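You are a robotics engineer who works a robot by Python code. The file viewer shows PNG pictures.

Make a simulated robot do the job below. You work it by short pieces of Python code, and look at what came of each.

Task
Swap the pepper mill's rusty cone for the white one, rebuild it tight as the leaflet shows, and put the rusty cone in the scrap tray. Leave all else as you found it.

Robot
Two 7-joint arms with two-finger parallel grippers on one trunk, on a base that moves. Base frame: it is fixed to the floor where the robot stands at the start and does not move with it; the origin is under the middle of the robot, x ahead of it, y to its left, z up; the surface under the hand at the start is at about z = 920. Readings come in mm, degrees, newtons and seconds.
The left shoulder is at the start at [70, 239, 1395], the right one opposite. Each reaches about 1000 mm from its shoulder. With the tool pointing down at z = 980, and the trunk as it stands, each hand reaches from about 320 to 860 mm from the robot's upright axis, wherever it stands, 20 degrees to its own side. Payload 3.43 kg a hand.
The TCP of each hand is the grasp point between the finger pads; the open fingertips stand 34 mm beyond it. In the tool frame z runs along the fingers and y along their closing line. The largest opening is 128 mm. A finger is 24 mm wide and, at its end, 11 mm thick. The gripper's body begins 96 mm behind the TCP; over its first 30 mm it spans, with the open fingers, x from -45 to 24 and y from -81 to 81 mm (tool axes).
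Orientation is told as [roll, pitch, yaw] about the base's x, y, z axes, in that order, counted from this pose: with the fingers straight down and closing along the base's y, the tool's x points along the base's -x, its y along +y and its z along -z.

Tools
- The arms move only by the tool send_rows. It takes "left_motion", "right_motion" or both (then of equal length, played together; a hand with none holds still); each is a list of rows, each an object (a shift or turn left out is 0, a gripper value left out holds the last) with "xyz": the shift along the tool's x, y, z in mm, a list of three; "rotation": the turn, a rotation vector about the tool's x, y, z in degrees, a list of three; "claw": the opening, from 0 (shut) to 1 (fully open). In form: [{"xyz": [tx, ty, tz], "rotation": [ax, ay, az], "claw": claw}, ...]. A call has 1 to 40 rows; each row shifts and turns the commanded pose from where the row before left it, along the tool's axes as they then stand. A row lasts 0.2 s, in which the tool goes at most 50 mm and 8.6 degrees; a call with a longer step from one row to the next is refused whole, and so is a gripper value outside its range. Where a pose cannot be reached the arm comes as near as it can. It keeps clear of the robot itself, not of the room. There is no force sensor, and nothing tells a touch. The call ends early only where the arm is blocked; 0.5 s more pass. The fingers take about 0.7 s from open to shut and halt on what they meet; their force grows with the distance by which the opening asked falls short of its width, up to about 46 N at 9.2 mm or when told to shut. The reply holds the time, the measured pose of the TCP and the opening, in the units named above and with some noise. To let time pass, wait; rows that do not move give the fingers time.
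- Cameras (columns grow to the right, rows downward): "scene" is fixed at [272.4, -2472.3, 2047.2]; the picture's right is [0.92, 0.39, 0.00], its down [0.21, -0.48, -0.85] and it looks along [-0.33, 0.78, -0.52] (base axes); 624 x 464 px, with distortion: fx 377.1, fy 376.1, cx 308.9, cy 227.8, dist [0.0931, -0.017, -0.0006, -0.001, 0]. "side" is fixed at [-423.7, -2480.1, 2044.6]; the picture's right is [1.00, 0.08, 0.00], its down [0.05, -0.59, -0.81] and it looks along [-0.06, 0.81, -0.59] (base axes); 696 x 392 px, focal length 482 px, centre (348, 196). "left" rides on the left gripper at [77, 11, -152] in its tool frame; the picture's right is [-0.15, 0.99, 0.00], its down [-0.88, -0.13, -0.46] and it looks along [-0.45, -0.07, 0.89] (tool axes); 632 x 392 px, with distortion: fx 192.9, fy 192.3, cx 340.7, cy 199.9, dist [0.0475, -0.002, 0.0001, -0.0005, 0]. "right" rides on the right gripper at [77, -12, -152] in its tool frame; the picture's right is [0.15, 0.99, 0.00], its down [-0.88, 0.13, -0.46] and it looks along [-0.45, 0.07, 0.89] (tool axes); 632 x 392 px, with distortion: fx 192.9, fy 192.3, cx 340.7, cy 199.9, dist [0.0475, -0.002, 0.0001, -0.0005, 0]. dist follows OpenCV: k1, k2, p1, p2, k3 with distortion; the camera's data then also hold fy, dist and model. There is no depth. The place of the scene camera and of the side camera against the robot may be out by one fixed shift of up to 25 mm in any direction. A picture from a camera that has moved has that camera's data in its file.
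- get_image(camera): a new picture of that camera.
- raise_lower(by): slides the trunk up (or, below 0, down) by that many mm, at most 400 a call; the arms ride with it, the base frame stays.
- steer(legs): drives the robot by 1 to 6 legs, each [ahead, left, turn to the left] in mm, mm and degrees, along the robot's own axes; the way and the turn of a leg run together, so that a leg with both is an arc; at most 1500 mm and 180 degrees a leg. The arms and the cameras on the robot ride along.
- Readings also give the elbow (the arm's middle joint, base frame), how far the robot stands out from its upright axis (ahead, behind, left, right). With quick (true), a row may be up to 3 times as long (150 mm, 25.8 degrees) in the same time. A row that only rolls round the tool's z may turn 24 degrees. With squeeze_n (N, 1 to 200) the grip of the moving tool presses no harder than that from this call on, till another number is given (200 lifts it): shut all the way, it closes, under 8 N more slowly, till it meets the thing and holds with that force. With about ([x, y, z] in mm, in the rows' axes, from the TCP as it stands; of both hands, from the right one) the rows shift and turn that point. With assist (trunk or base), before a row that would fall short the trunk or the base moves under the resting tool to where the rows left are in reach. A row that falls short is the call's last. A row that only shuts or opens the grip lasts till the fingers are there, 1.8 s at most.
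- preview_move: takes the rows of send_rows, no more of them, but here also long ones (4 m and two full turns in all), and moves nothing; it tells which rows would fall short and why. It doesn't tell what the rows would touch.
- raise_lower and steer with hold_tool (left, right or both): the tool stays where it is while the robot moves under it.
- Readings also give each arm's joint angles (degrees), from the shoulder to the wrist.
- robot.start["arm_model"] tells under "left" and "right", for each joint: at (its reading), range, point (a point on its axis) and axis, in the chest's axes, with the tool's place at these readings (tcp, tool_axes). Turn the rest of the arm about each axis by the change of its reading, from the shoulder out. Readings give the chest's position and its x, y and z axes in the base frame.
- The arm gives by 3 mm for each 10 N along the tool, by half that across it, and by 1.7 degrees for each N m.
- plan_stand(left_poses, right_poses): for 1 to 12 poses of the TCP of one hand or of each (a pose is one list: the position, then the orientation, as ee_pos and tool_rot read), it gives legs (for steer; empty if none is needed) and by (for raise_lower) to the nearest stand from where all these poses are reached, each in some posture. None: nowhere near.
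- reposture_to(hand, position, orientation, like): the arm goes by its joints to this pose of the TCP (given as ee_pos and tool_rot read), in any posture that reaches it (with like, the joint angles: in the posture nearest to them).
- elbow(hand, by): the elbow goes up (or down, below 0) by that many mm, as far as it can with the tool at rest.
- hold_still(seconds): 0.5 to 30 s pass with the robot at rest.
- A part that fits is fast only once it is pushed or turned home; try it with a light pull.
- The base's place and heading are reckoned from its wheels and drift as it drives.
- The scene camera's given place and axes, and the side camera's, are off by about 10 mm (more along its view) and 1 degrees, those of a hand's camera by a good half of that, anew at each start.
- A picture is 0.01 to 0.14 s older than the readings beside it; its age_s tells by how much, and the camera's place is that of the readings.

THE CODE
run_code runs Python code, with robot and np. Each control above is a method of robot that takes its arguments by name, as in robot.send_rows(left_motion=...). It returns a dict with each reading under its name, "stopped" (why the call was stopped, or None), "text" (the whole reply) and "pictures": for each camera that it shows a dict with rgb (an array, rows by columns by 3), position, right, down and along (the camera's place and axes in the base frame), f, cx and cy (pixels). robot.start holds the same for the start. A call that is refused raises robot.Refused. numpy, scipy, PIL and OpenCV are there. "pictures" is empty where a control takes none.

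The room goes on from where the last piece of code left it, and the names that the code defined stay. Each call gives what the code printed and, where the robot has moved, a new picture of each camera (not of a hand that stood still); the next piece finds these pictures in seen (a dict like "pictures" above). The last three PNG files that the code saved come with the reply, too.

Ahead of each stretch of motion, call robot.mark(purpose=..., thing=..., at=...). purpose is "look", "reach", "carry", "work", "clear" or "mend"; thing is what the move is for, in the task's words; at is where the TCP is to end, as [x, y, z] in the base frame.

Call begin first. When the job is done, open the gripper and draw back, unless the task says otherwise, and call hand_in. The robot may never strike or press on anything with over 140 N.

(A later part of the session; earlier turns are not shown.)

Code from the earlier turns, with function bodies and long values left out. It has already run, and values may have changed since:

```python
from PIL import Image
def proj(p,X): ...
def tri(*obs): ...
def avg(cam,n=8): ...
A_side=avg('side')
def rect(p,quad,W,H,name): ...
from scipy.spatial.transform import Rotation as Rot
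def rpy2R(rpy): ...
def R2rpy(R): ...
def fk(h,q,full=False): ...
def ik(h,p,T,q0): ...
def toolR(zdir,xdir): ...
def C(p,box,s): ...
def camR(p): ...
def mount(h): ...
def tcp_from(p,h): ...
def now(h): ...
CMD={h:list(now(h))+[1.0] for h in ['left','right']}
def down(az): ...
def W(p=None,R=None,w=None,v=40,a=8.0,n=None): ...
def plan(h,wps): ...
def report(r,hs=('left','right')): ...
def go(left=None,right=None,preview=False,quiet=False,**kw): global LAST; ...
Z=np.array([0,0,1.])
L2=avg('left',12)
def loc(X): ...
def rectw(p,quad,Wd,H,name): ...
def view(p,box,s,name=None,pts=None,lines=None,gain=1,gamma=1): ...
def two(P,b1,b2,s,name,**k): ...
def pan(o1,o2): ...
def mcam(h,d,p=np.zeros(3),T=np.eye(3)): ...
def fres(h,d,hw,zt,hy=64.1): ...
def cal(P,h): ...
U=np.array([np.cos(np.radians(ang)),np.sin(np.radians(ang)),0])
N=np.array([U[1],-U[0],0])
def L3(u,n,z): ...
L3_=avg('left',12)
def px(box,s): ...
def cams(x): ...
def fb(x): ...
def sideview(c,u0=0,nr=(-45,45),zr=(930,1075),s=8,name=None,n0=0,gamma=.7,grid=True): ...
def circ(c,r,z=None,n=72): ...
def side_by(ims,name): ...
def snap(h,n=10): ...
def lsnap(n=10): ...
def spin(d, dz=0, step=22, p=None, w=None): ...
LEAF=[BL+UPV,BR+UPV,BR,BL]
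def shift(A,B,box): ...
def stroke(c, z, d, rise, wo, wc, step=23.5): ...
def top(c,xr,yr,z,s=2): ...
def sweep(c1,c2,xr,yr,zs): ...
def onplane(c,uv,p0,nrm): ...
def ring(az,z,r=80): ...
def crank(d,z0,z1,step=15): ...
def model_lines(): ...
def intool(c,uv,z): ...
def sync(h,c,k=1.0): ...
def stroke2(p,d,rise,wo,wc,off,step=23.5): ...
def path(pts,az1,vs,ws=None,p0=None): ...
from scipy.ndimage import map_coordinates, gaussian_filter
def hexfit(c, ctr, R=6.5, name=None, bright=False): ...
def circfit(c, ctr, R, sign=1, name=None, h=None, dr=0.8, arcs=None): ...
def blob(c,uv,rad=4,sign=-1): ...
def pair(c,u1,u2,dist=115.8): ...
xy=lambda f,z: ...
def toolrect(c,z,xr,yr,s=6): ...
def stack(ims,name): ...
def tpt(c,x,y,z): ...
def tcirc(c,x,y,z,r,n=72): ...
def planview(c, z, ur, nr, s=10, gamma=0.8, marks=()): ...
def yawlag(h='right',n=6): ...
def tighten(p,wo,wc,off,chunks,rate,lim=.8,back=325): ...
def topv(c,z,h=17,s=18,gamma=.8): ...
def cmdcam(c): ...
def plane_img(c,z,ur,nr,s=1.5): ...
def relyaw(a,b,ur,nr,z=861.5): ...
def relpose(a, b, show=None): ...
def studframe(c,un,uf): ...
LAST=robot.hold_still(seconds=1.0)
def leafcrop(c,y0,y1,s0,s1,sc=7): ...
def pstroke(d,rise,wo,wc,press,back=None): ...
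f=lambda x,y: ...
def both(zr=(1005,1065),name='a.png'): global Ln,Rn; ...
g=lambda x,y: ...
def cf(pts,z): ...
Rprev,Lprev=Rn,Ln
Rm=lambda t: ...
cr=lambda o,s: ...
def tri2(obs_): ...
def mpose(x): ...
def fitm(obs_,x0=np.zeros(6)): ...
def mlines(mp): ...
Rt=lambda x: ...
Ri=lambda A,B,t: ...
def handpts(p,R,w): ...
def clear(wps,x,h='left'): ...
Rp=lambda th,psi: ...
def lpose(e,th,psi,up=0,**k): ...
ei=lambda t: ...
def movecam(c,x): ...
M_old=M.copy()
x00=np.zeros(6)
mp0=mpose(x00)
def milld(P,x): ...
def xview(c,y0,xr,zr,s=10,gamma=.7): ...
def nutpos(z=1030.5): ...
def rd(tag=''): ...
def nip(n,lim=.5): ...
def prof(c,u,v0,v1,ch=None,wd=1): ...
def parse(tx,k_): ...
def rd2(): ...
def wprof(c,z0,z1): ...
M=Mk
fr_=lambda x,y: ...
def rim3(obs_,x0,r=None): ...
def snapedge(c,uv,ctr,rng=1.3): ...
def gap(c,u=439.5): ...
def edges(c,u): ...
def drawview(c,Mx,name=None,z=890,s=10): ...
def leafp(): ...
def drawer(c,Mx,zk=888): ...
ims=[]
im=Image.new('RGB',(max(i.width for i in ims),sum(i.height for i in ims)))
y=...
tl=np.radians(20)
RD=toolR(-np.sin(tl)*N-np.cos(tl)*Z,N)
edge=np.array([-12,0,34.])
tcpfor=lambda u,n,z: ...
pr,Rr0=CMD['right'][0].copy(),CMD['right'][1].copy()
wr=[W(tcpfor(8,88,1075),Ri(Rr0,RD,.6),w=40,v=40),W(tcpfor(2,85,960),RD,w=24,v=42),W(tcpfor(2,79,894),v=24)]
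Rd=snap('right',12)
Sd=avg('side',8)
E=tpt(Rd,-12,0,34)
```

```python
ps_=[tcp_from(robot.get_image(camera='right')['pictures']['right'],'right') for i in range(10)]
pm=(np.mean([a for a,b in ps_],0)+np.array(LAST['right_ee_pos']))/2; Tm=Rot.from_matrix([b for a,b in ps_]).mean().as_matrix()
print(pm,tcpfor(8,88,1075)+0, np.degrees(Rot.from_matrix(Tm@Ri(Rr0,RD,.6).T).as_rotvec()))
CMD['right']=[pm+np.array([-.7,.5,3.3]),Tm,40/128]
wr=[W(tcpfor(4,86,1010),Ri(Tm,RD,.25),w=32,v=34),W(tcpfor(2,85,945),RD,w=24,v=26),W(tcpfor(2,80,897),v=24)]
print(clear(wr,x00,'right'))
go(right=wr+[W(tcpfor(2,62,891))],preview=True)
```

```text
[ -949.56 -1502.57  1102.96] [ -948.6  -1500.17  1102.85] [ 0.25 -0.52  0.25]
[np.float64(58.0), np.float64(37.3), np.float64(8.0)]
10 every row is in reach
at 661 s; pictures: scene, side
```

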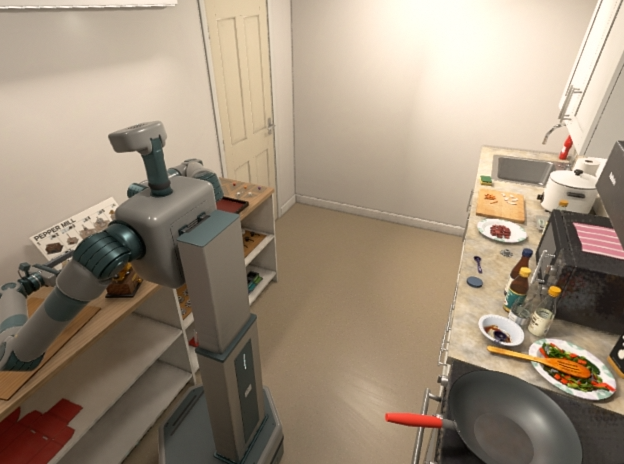

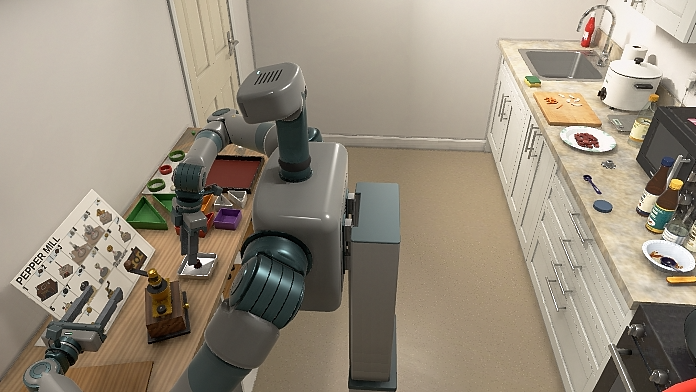

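```python
r_=go(right=wr)
Rd=snap('right',12); Sd=avg('side',8)
E=tpt(Rd,-12,0,34); print('edge',loc(E),'cmd',loc(CMD['right'][0]+RD@edge))
view(Rd,(270,150,410,270),8,'a.png',gamma=.7,lines=mlines(mp0),pts=[L3(2,66.3,888),E])
view(Sd,(150,260,230,340),11,'b.png',gamma=.7)
```

```text
t 663.6 stopped None {"right joints allow a turn about the tool's z of": [190.0, -280.0]} 
right cam-tcp [ -953.26 -1507.98   920.14] read [-954.4, -1507.7, 918.5] err [ 0.01  1.03 -4.7 ] rot [-0.12  0.17  0.16] w 24.0 q [48.1, 46.8, -91.0, 133.3, 28.8, -78.4, 66.1]
edge [  3.22  79.9  891.56] cmd [  2.  80. 897.]
at 664 s; pictures: scene, right, left, side, a.png, b.png
```

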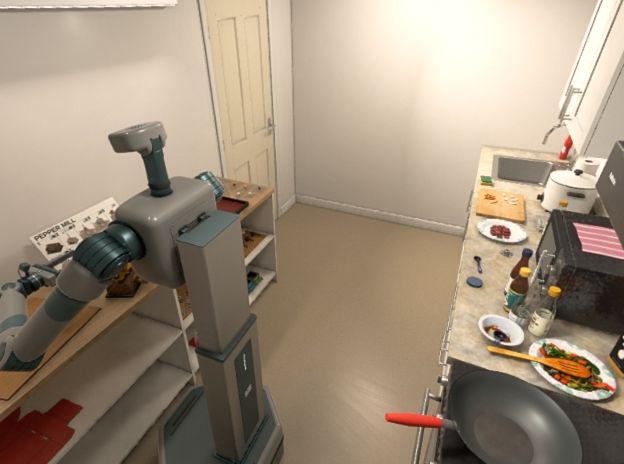

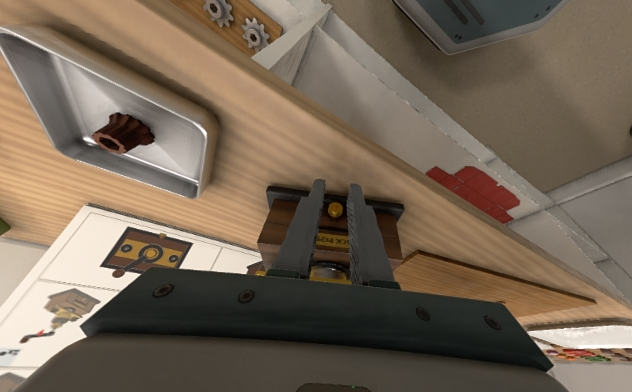

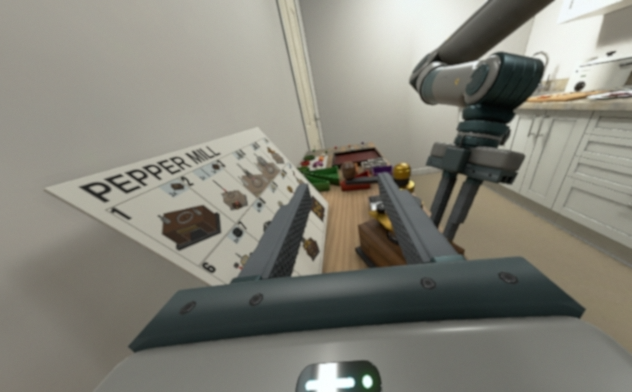

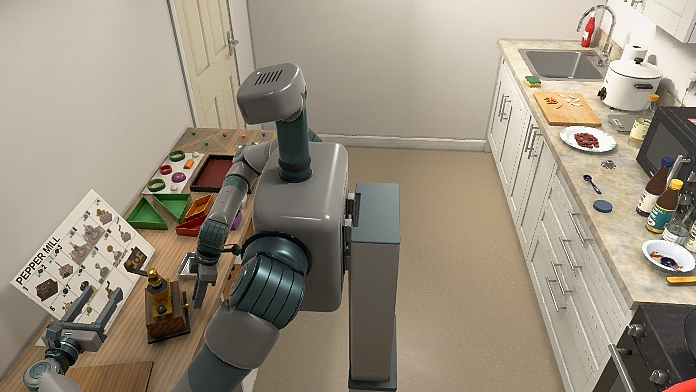

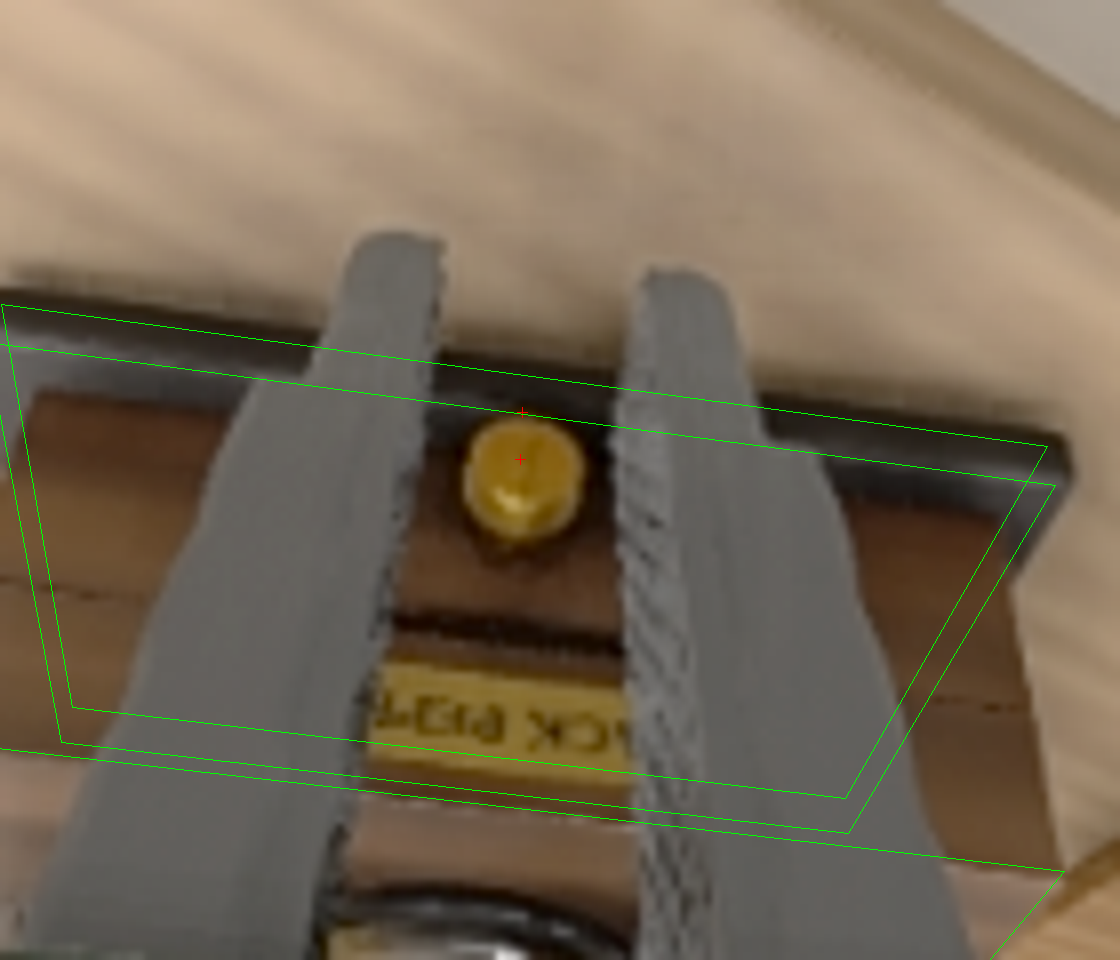

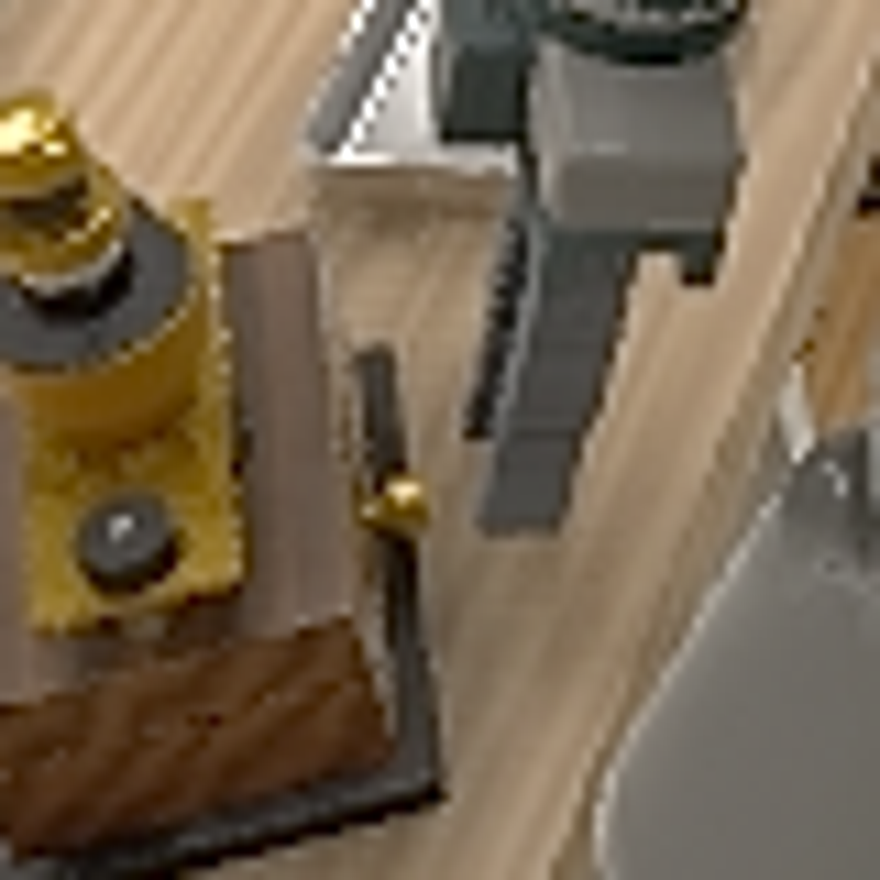

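```python
robot.mark(purpose="work",thing="pepper mill's drawer",at=list(tcpfor(.6,62.3,894.5)))
go(right=[W(tcpfor(.6,70,894.5),w=3,v=4),W(tcpfor(.6,62.3,894.5),v=2.6),W()])
Re=snap('right',10); print('edge',loc(tpt(Re,-12,0,34)))
robot.mark(purpose="clear",thing="pepper mill's drawer",at=list(tcpfor(2,80,897)))
go(right=[W(tcpfor(1,72,895),v=10),W(tcpfor(2,80,897),w=24,v=5)])
Rd2=snap('right',12); Sd2=avg('side',8)
side_by([view(c,(305,180,375,245),12,gamma=.6) for c in (Rd,Rd2)],'a.png')
side_by([view(c,(170,290,200,320),20,gamma=.7) for c in (A_side,Sd,Sd2)],'b.png')
print(loc(Rd['tcp']),loc(Rd2['tcp']))
```

```text
t 665.0 stopped None {"right joints allow a turn about the tool's z of": [190.0, -280.0]} 
right cam-tcp [ -967.22 -1518.24   917.63] read [-967.6, -1516.7, 918.0] err [ 1.45 -0.39 -4.71] rot [-0.17  0.08  0.03] w 1.8 q [48.8, 45.2, -90.4, 131.1, 30.2, -78.2, 65.4]
edge [  0.33  63.53 890.03]
t 666.1 stopped None {"right joints allow a turn about the tool's z of": [190.0, -280.0]} 
right cam-tcp [ -953.86 -1509.44   920.5 ] read [-954.9, -1509.3, 920.5] err [-0.59 -0.43 -4.34] rot [-0.21 -0.02  0.1 ] w 24.3 q [48.7, 46.7, -91.7, 133.2, 29.0, -78.3, 66.5]
[  3.3  102.9  919.32] [  2.15 101.75 920.5 ]
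at 666 s; pictures: scene, left, side, a.png, b.png
```

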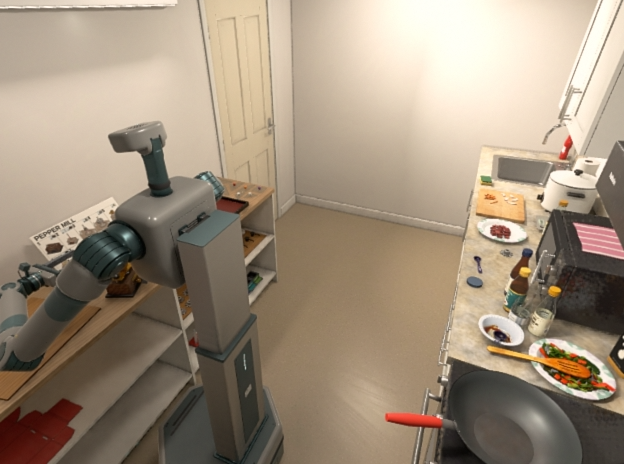

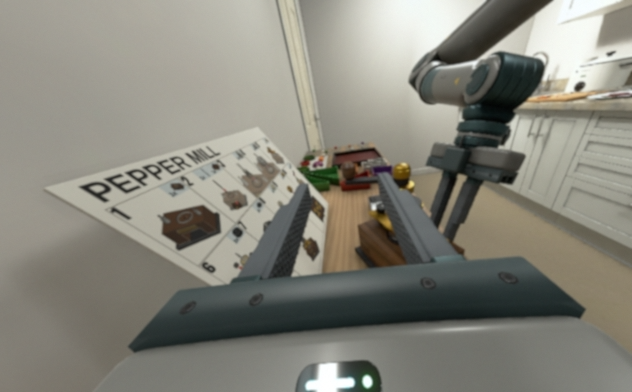

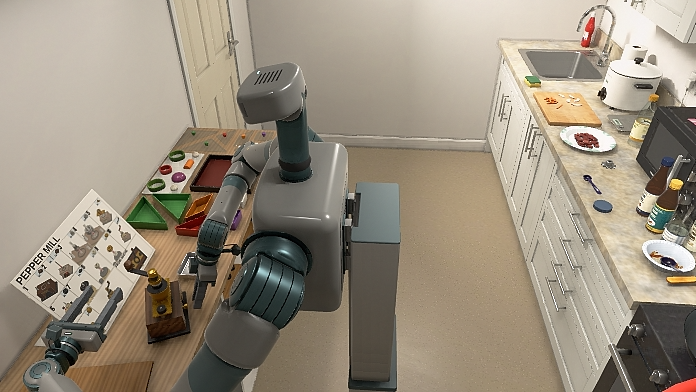

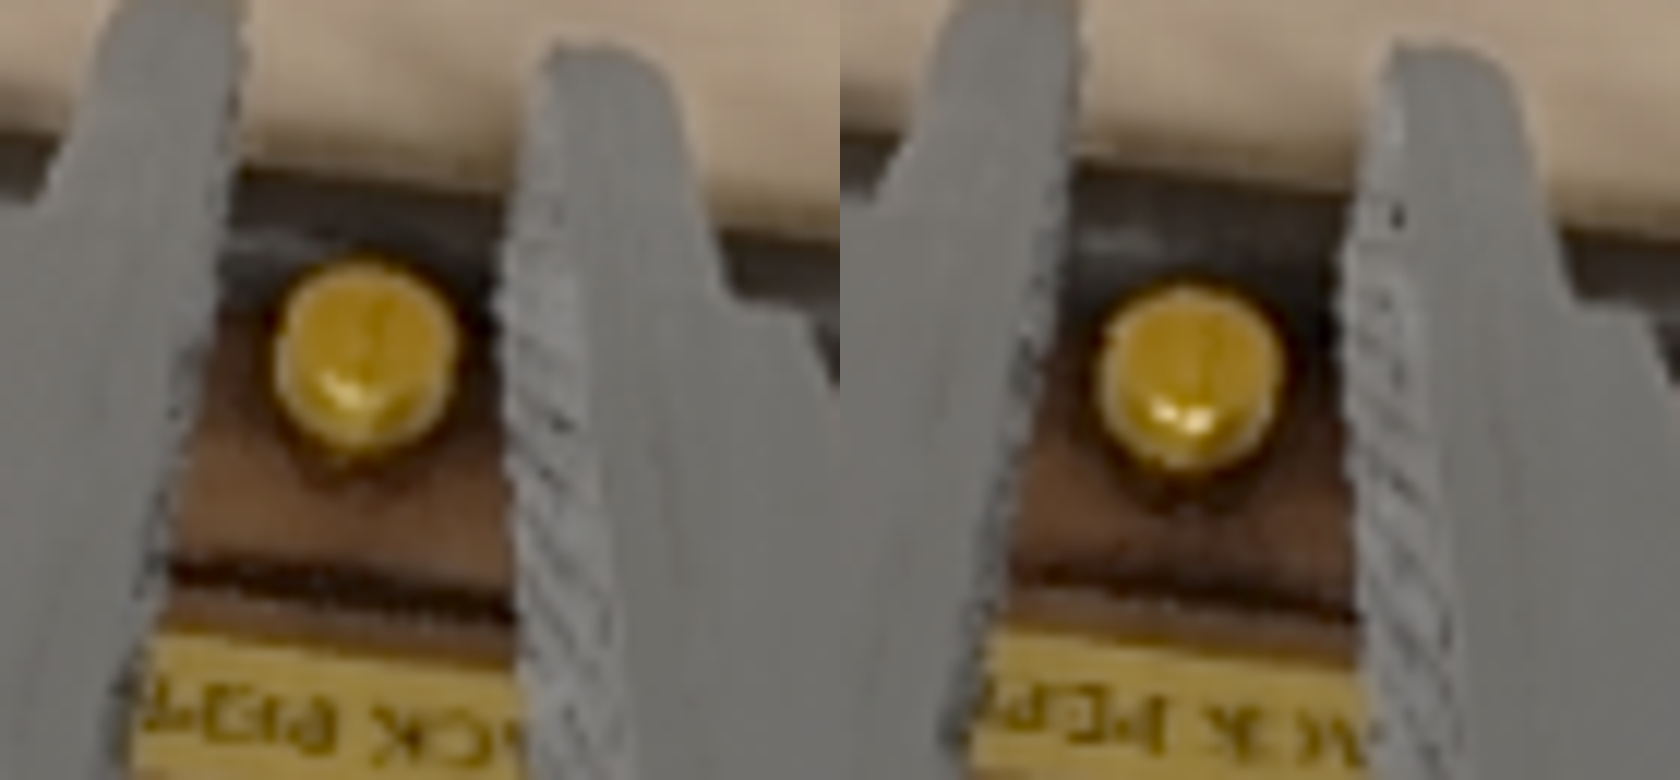

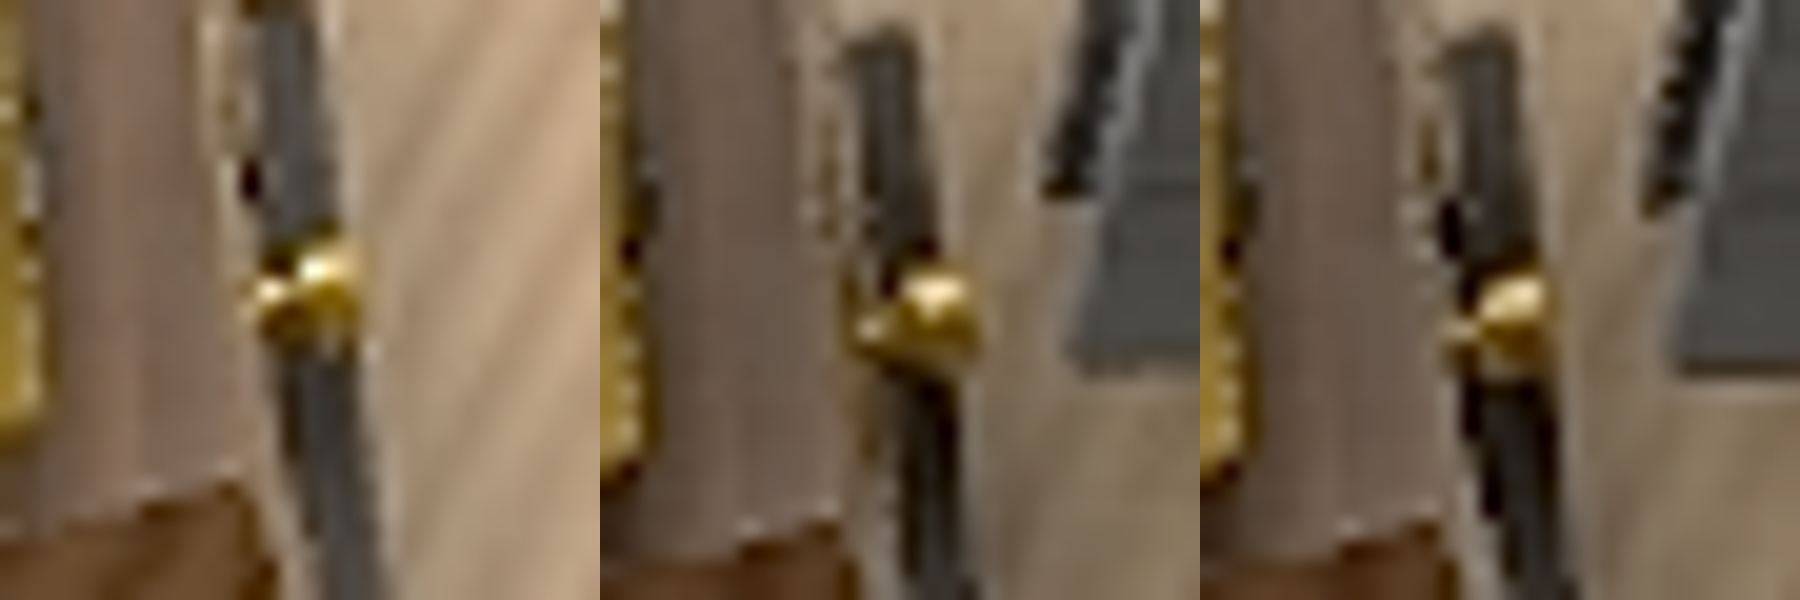

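```python
R8_=toolR(-np.sin(np.radians(6))*N-np.cos(np.radians(6))*Z,N)
wr=[W(tcpfor(14,96,945),Ri(RD,R8_,.4),w=40,v=28),W(L3(75,125,1045),R8_,w=70,v=35)]
print(clear(wr,x00,'right')); go(right=wr,preview=True)
robot.mark(purpose="clear",thing="pepper mill",at=list(L3(75,125,1045)))
go(right=wr)
Rz=snap('right',12); Sz=avg('side',10)
side_by([view(A_side,(120,245,225,355),8,gamma=.8),view(Sz,(120,245,225,355),8,gamma=.8)],'a.png')
view(Rz,(330,120,500,290),6,'b.png',gamma=.7,lines=mlines(mp0))
print(LAST['left_gripper_width'],LAST['right_gripper_width'])
```

```text
[np.float64(8.0), np.float64(46.4)]
5 every row is in reach
t 667.6 stopped None {"right joints allow a turn about the tool's z of": [120.0, -240.0]} 
right cam-tcp [ -963.89 -1431.73  1041.96] read [-964.1, -1431.3, 1042.4] err [ 0.61  1.84 -3.04] rot [-0.37  0.4  -0.01] w 70.3 q [65.8, 56.2, -83.9, 137.5, 65.1, -86.5, 56.5]
69.9 70.3
at 668 s; pictures: scene, right, left, side, a.png, b.png
```

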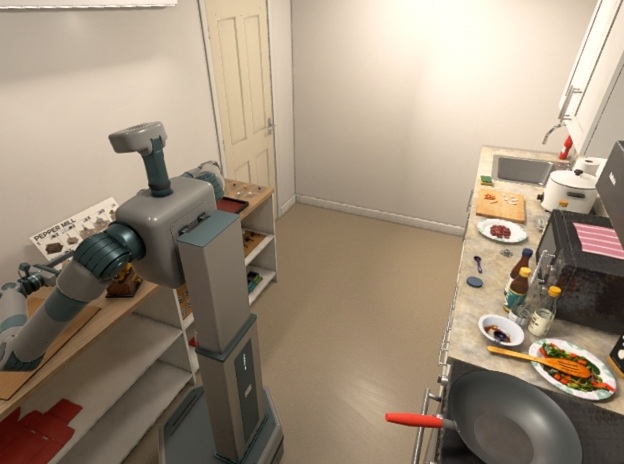

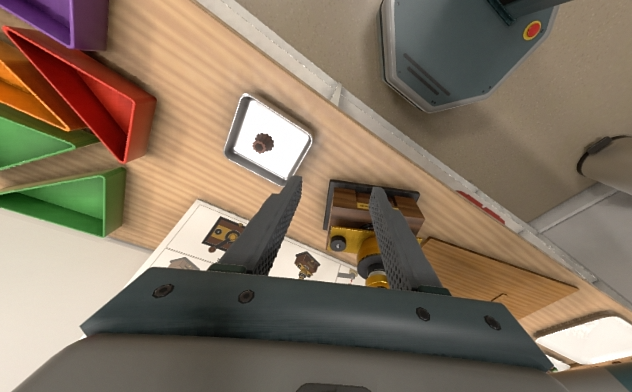

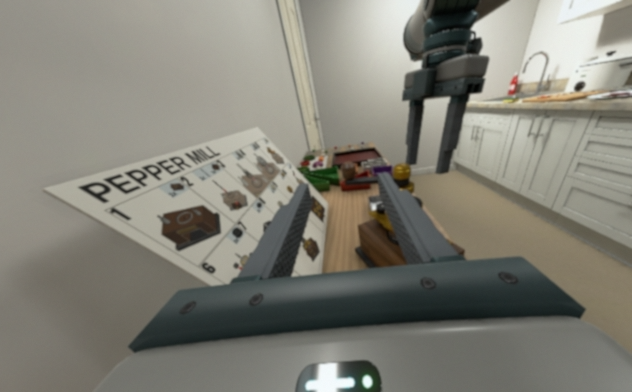

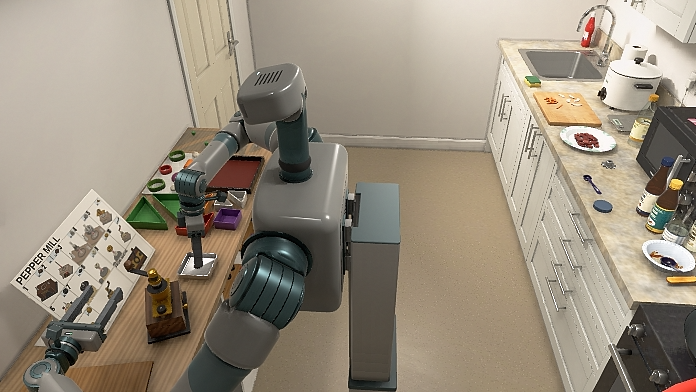

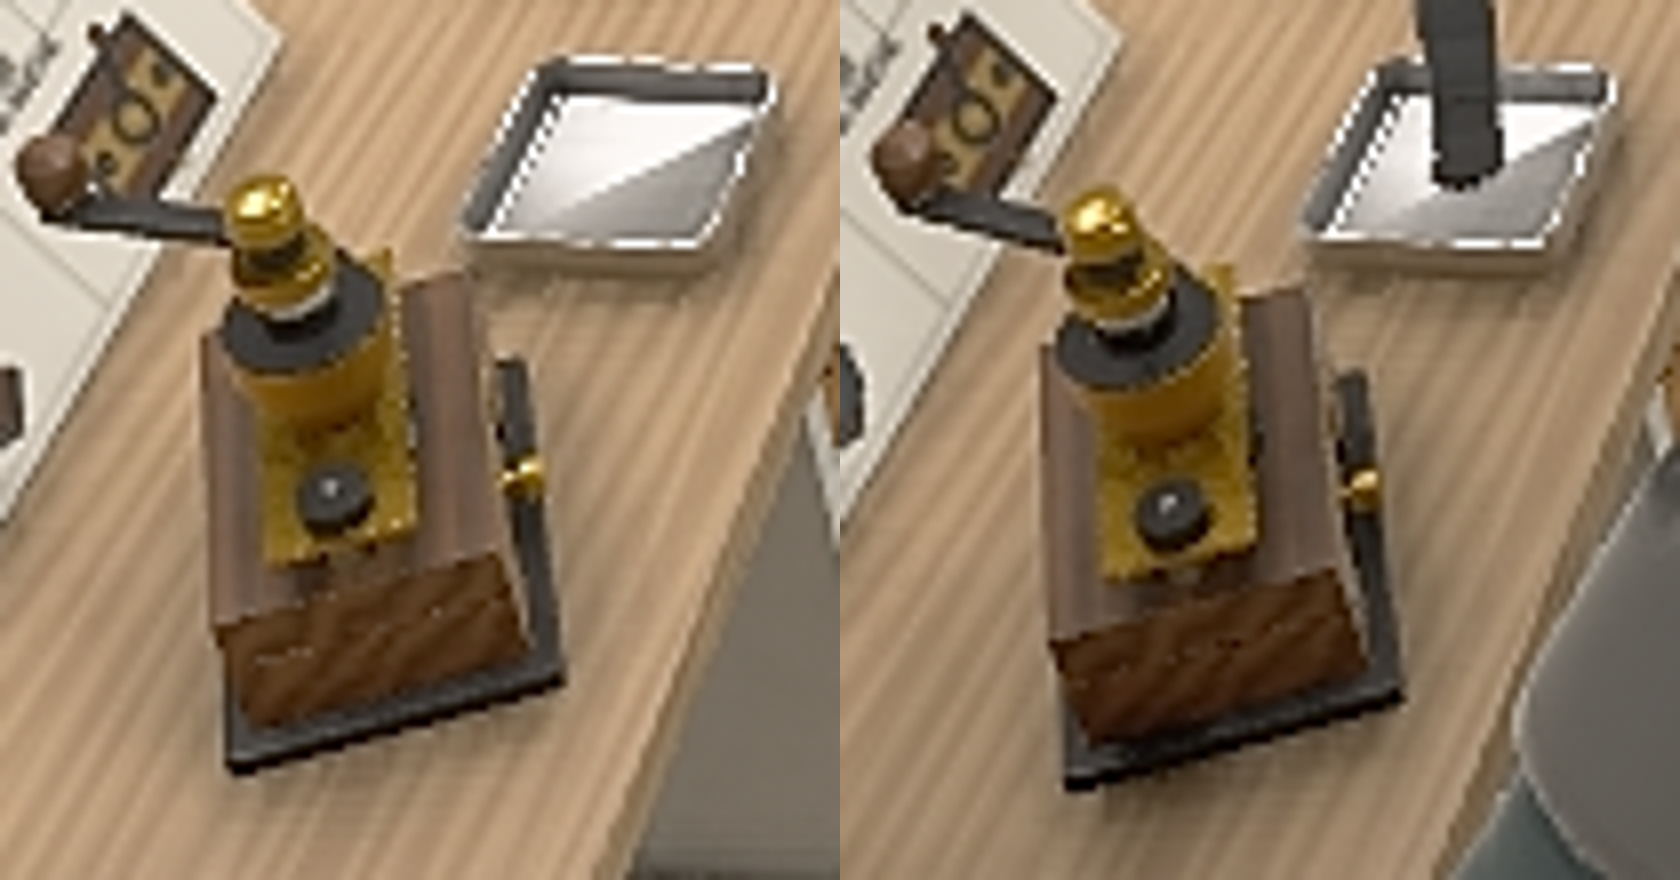

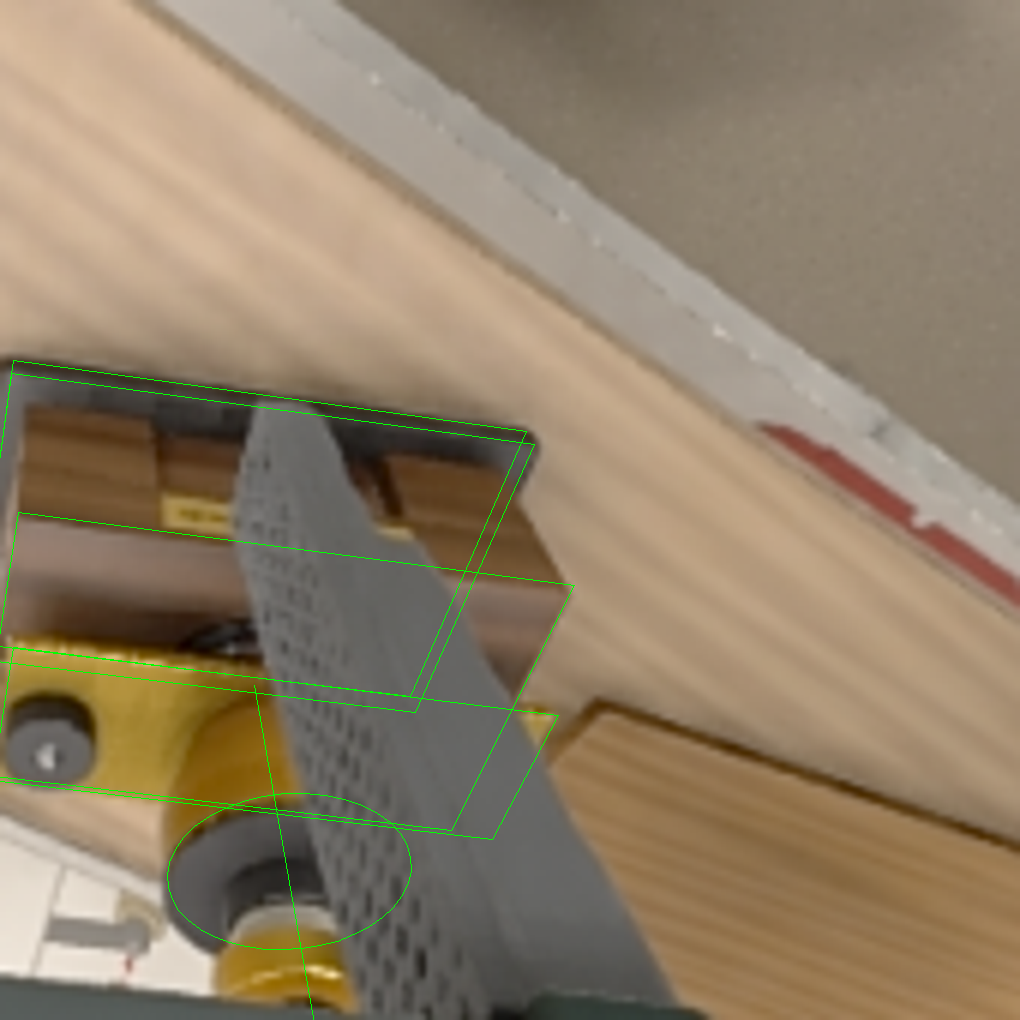

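Request:
hand_in()

```text
Handed in.
```

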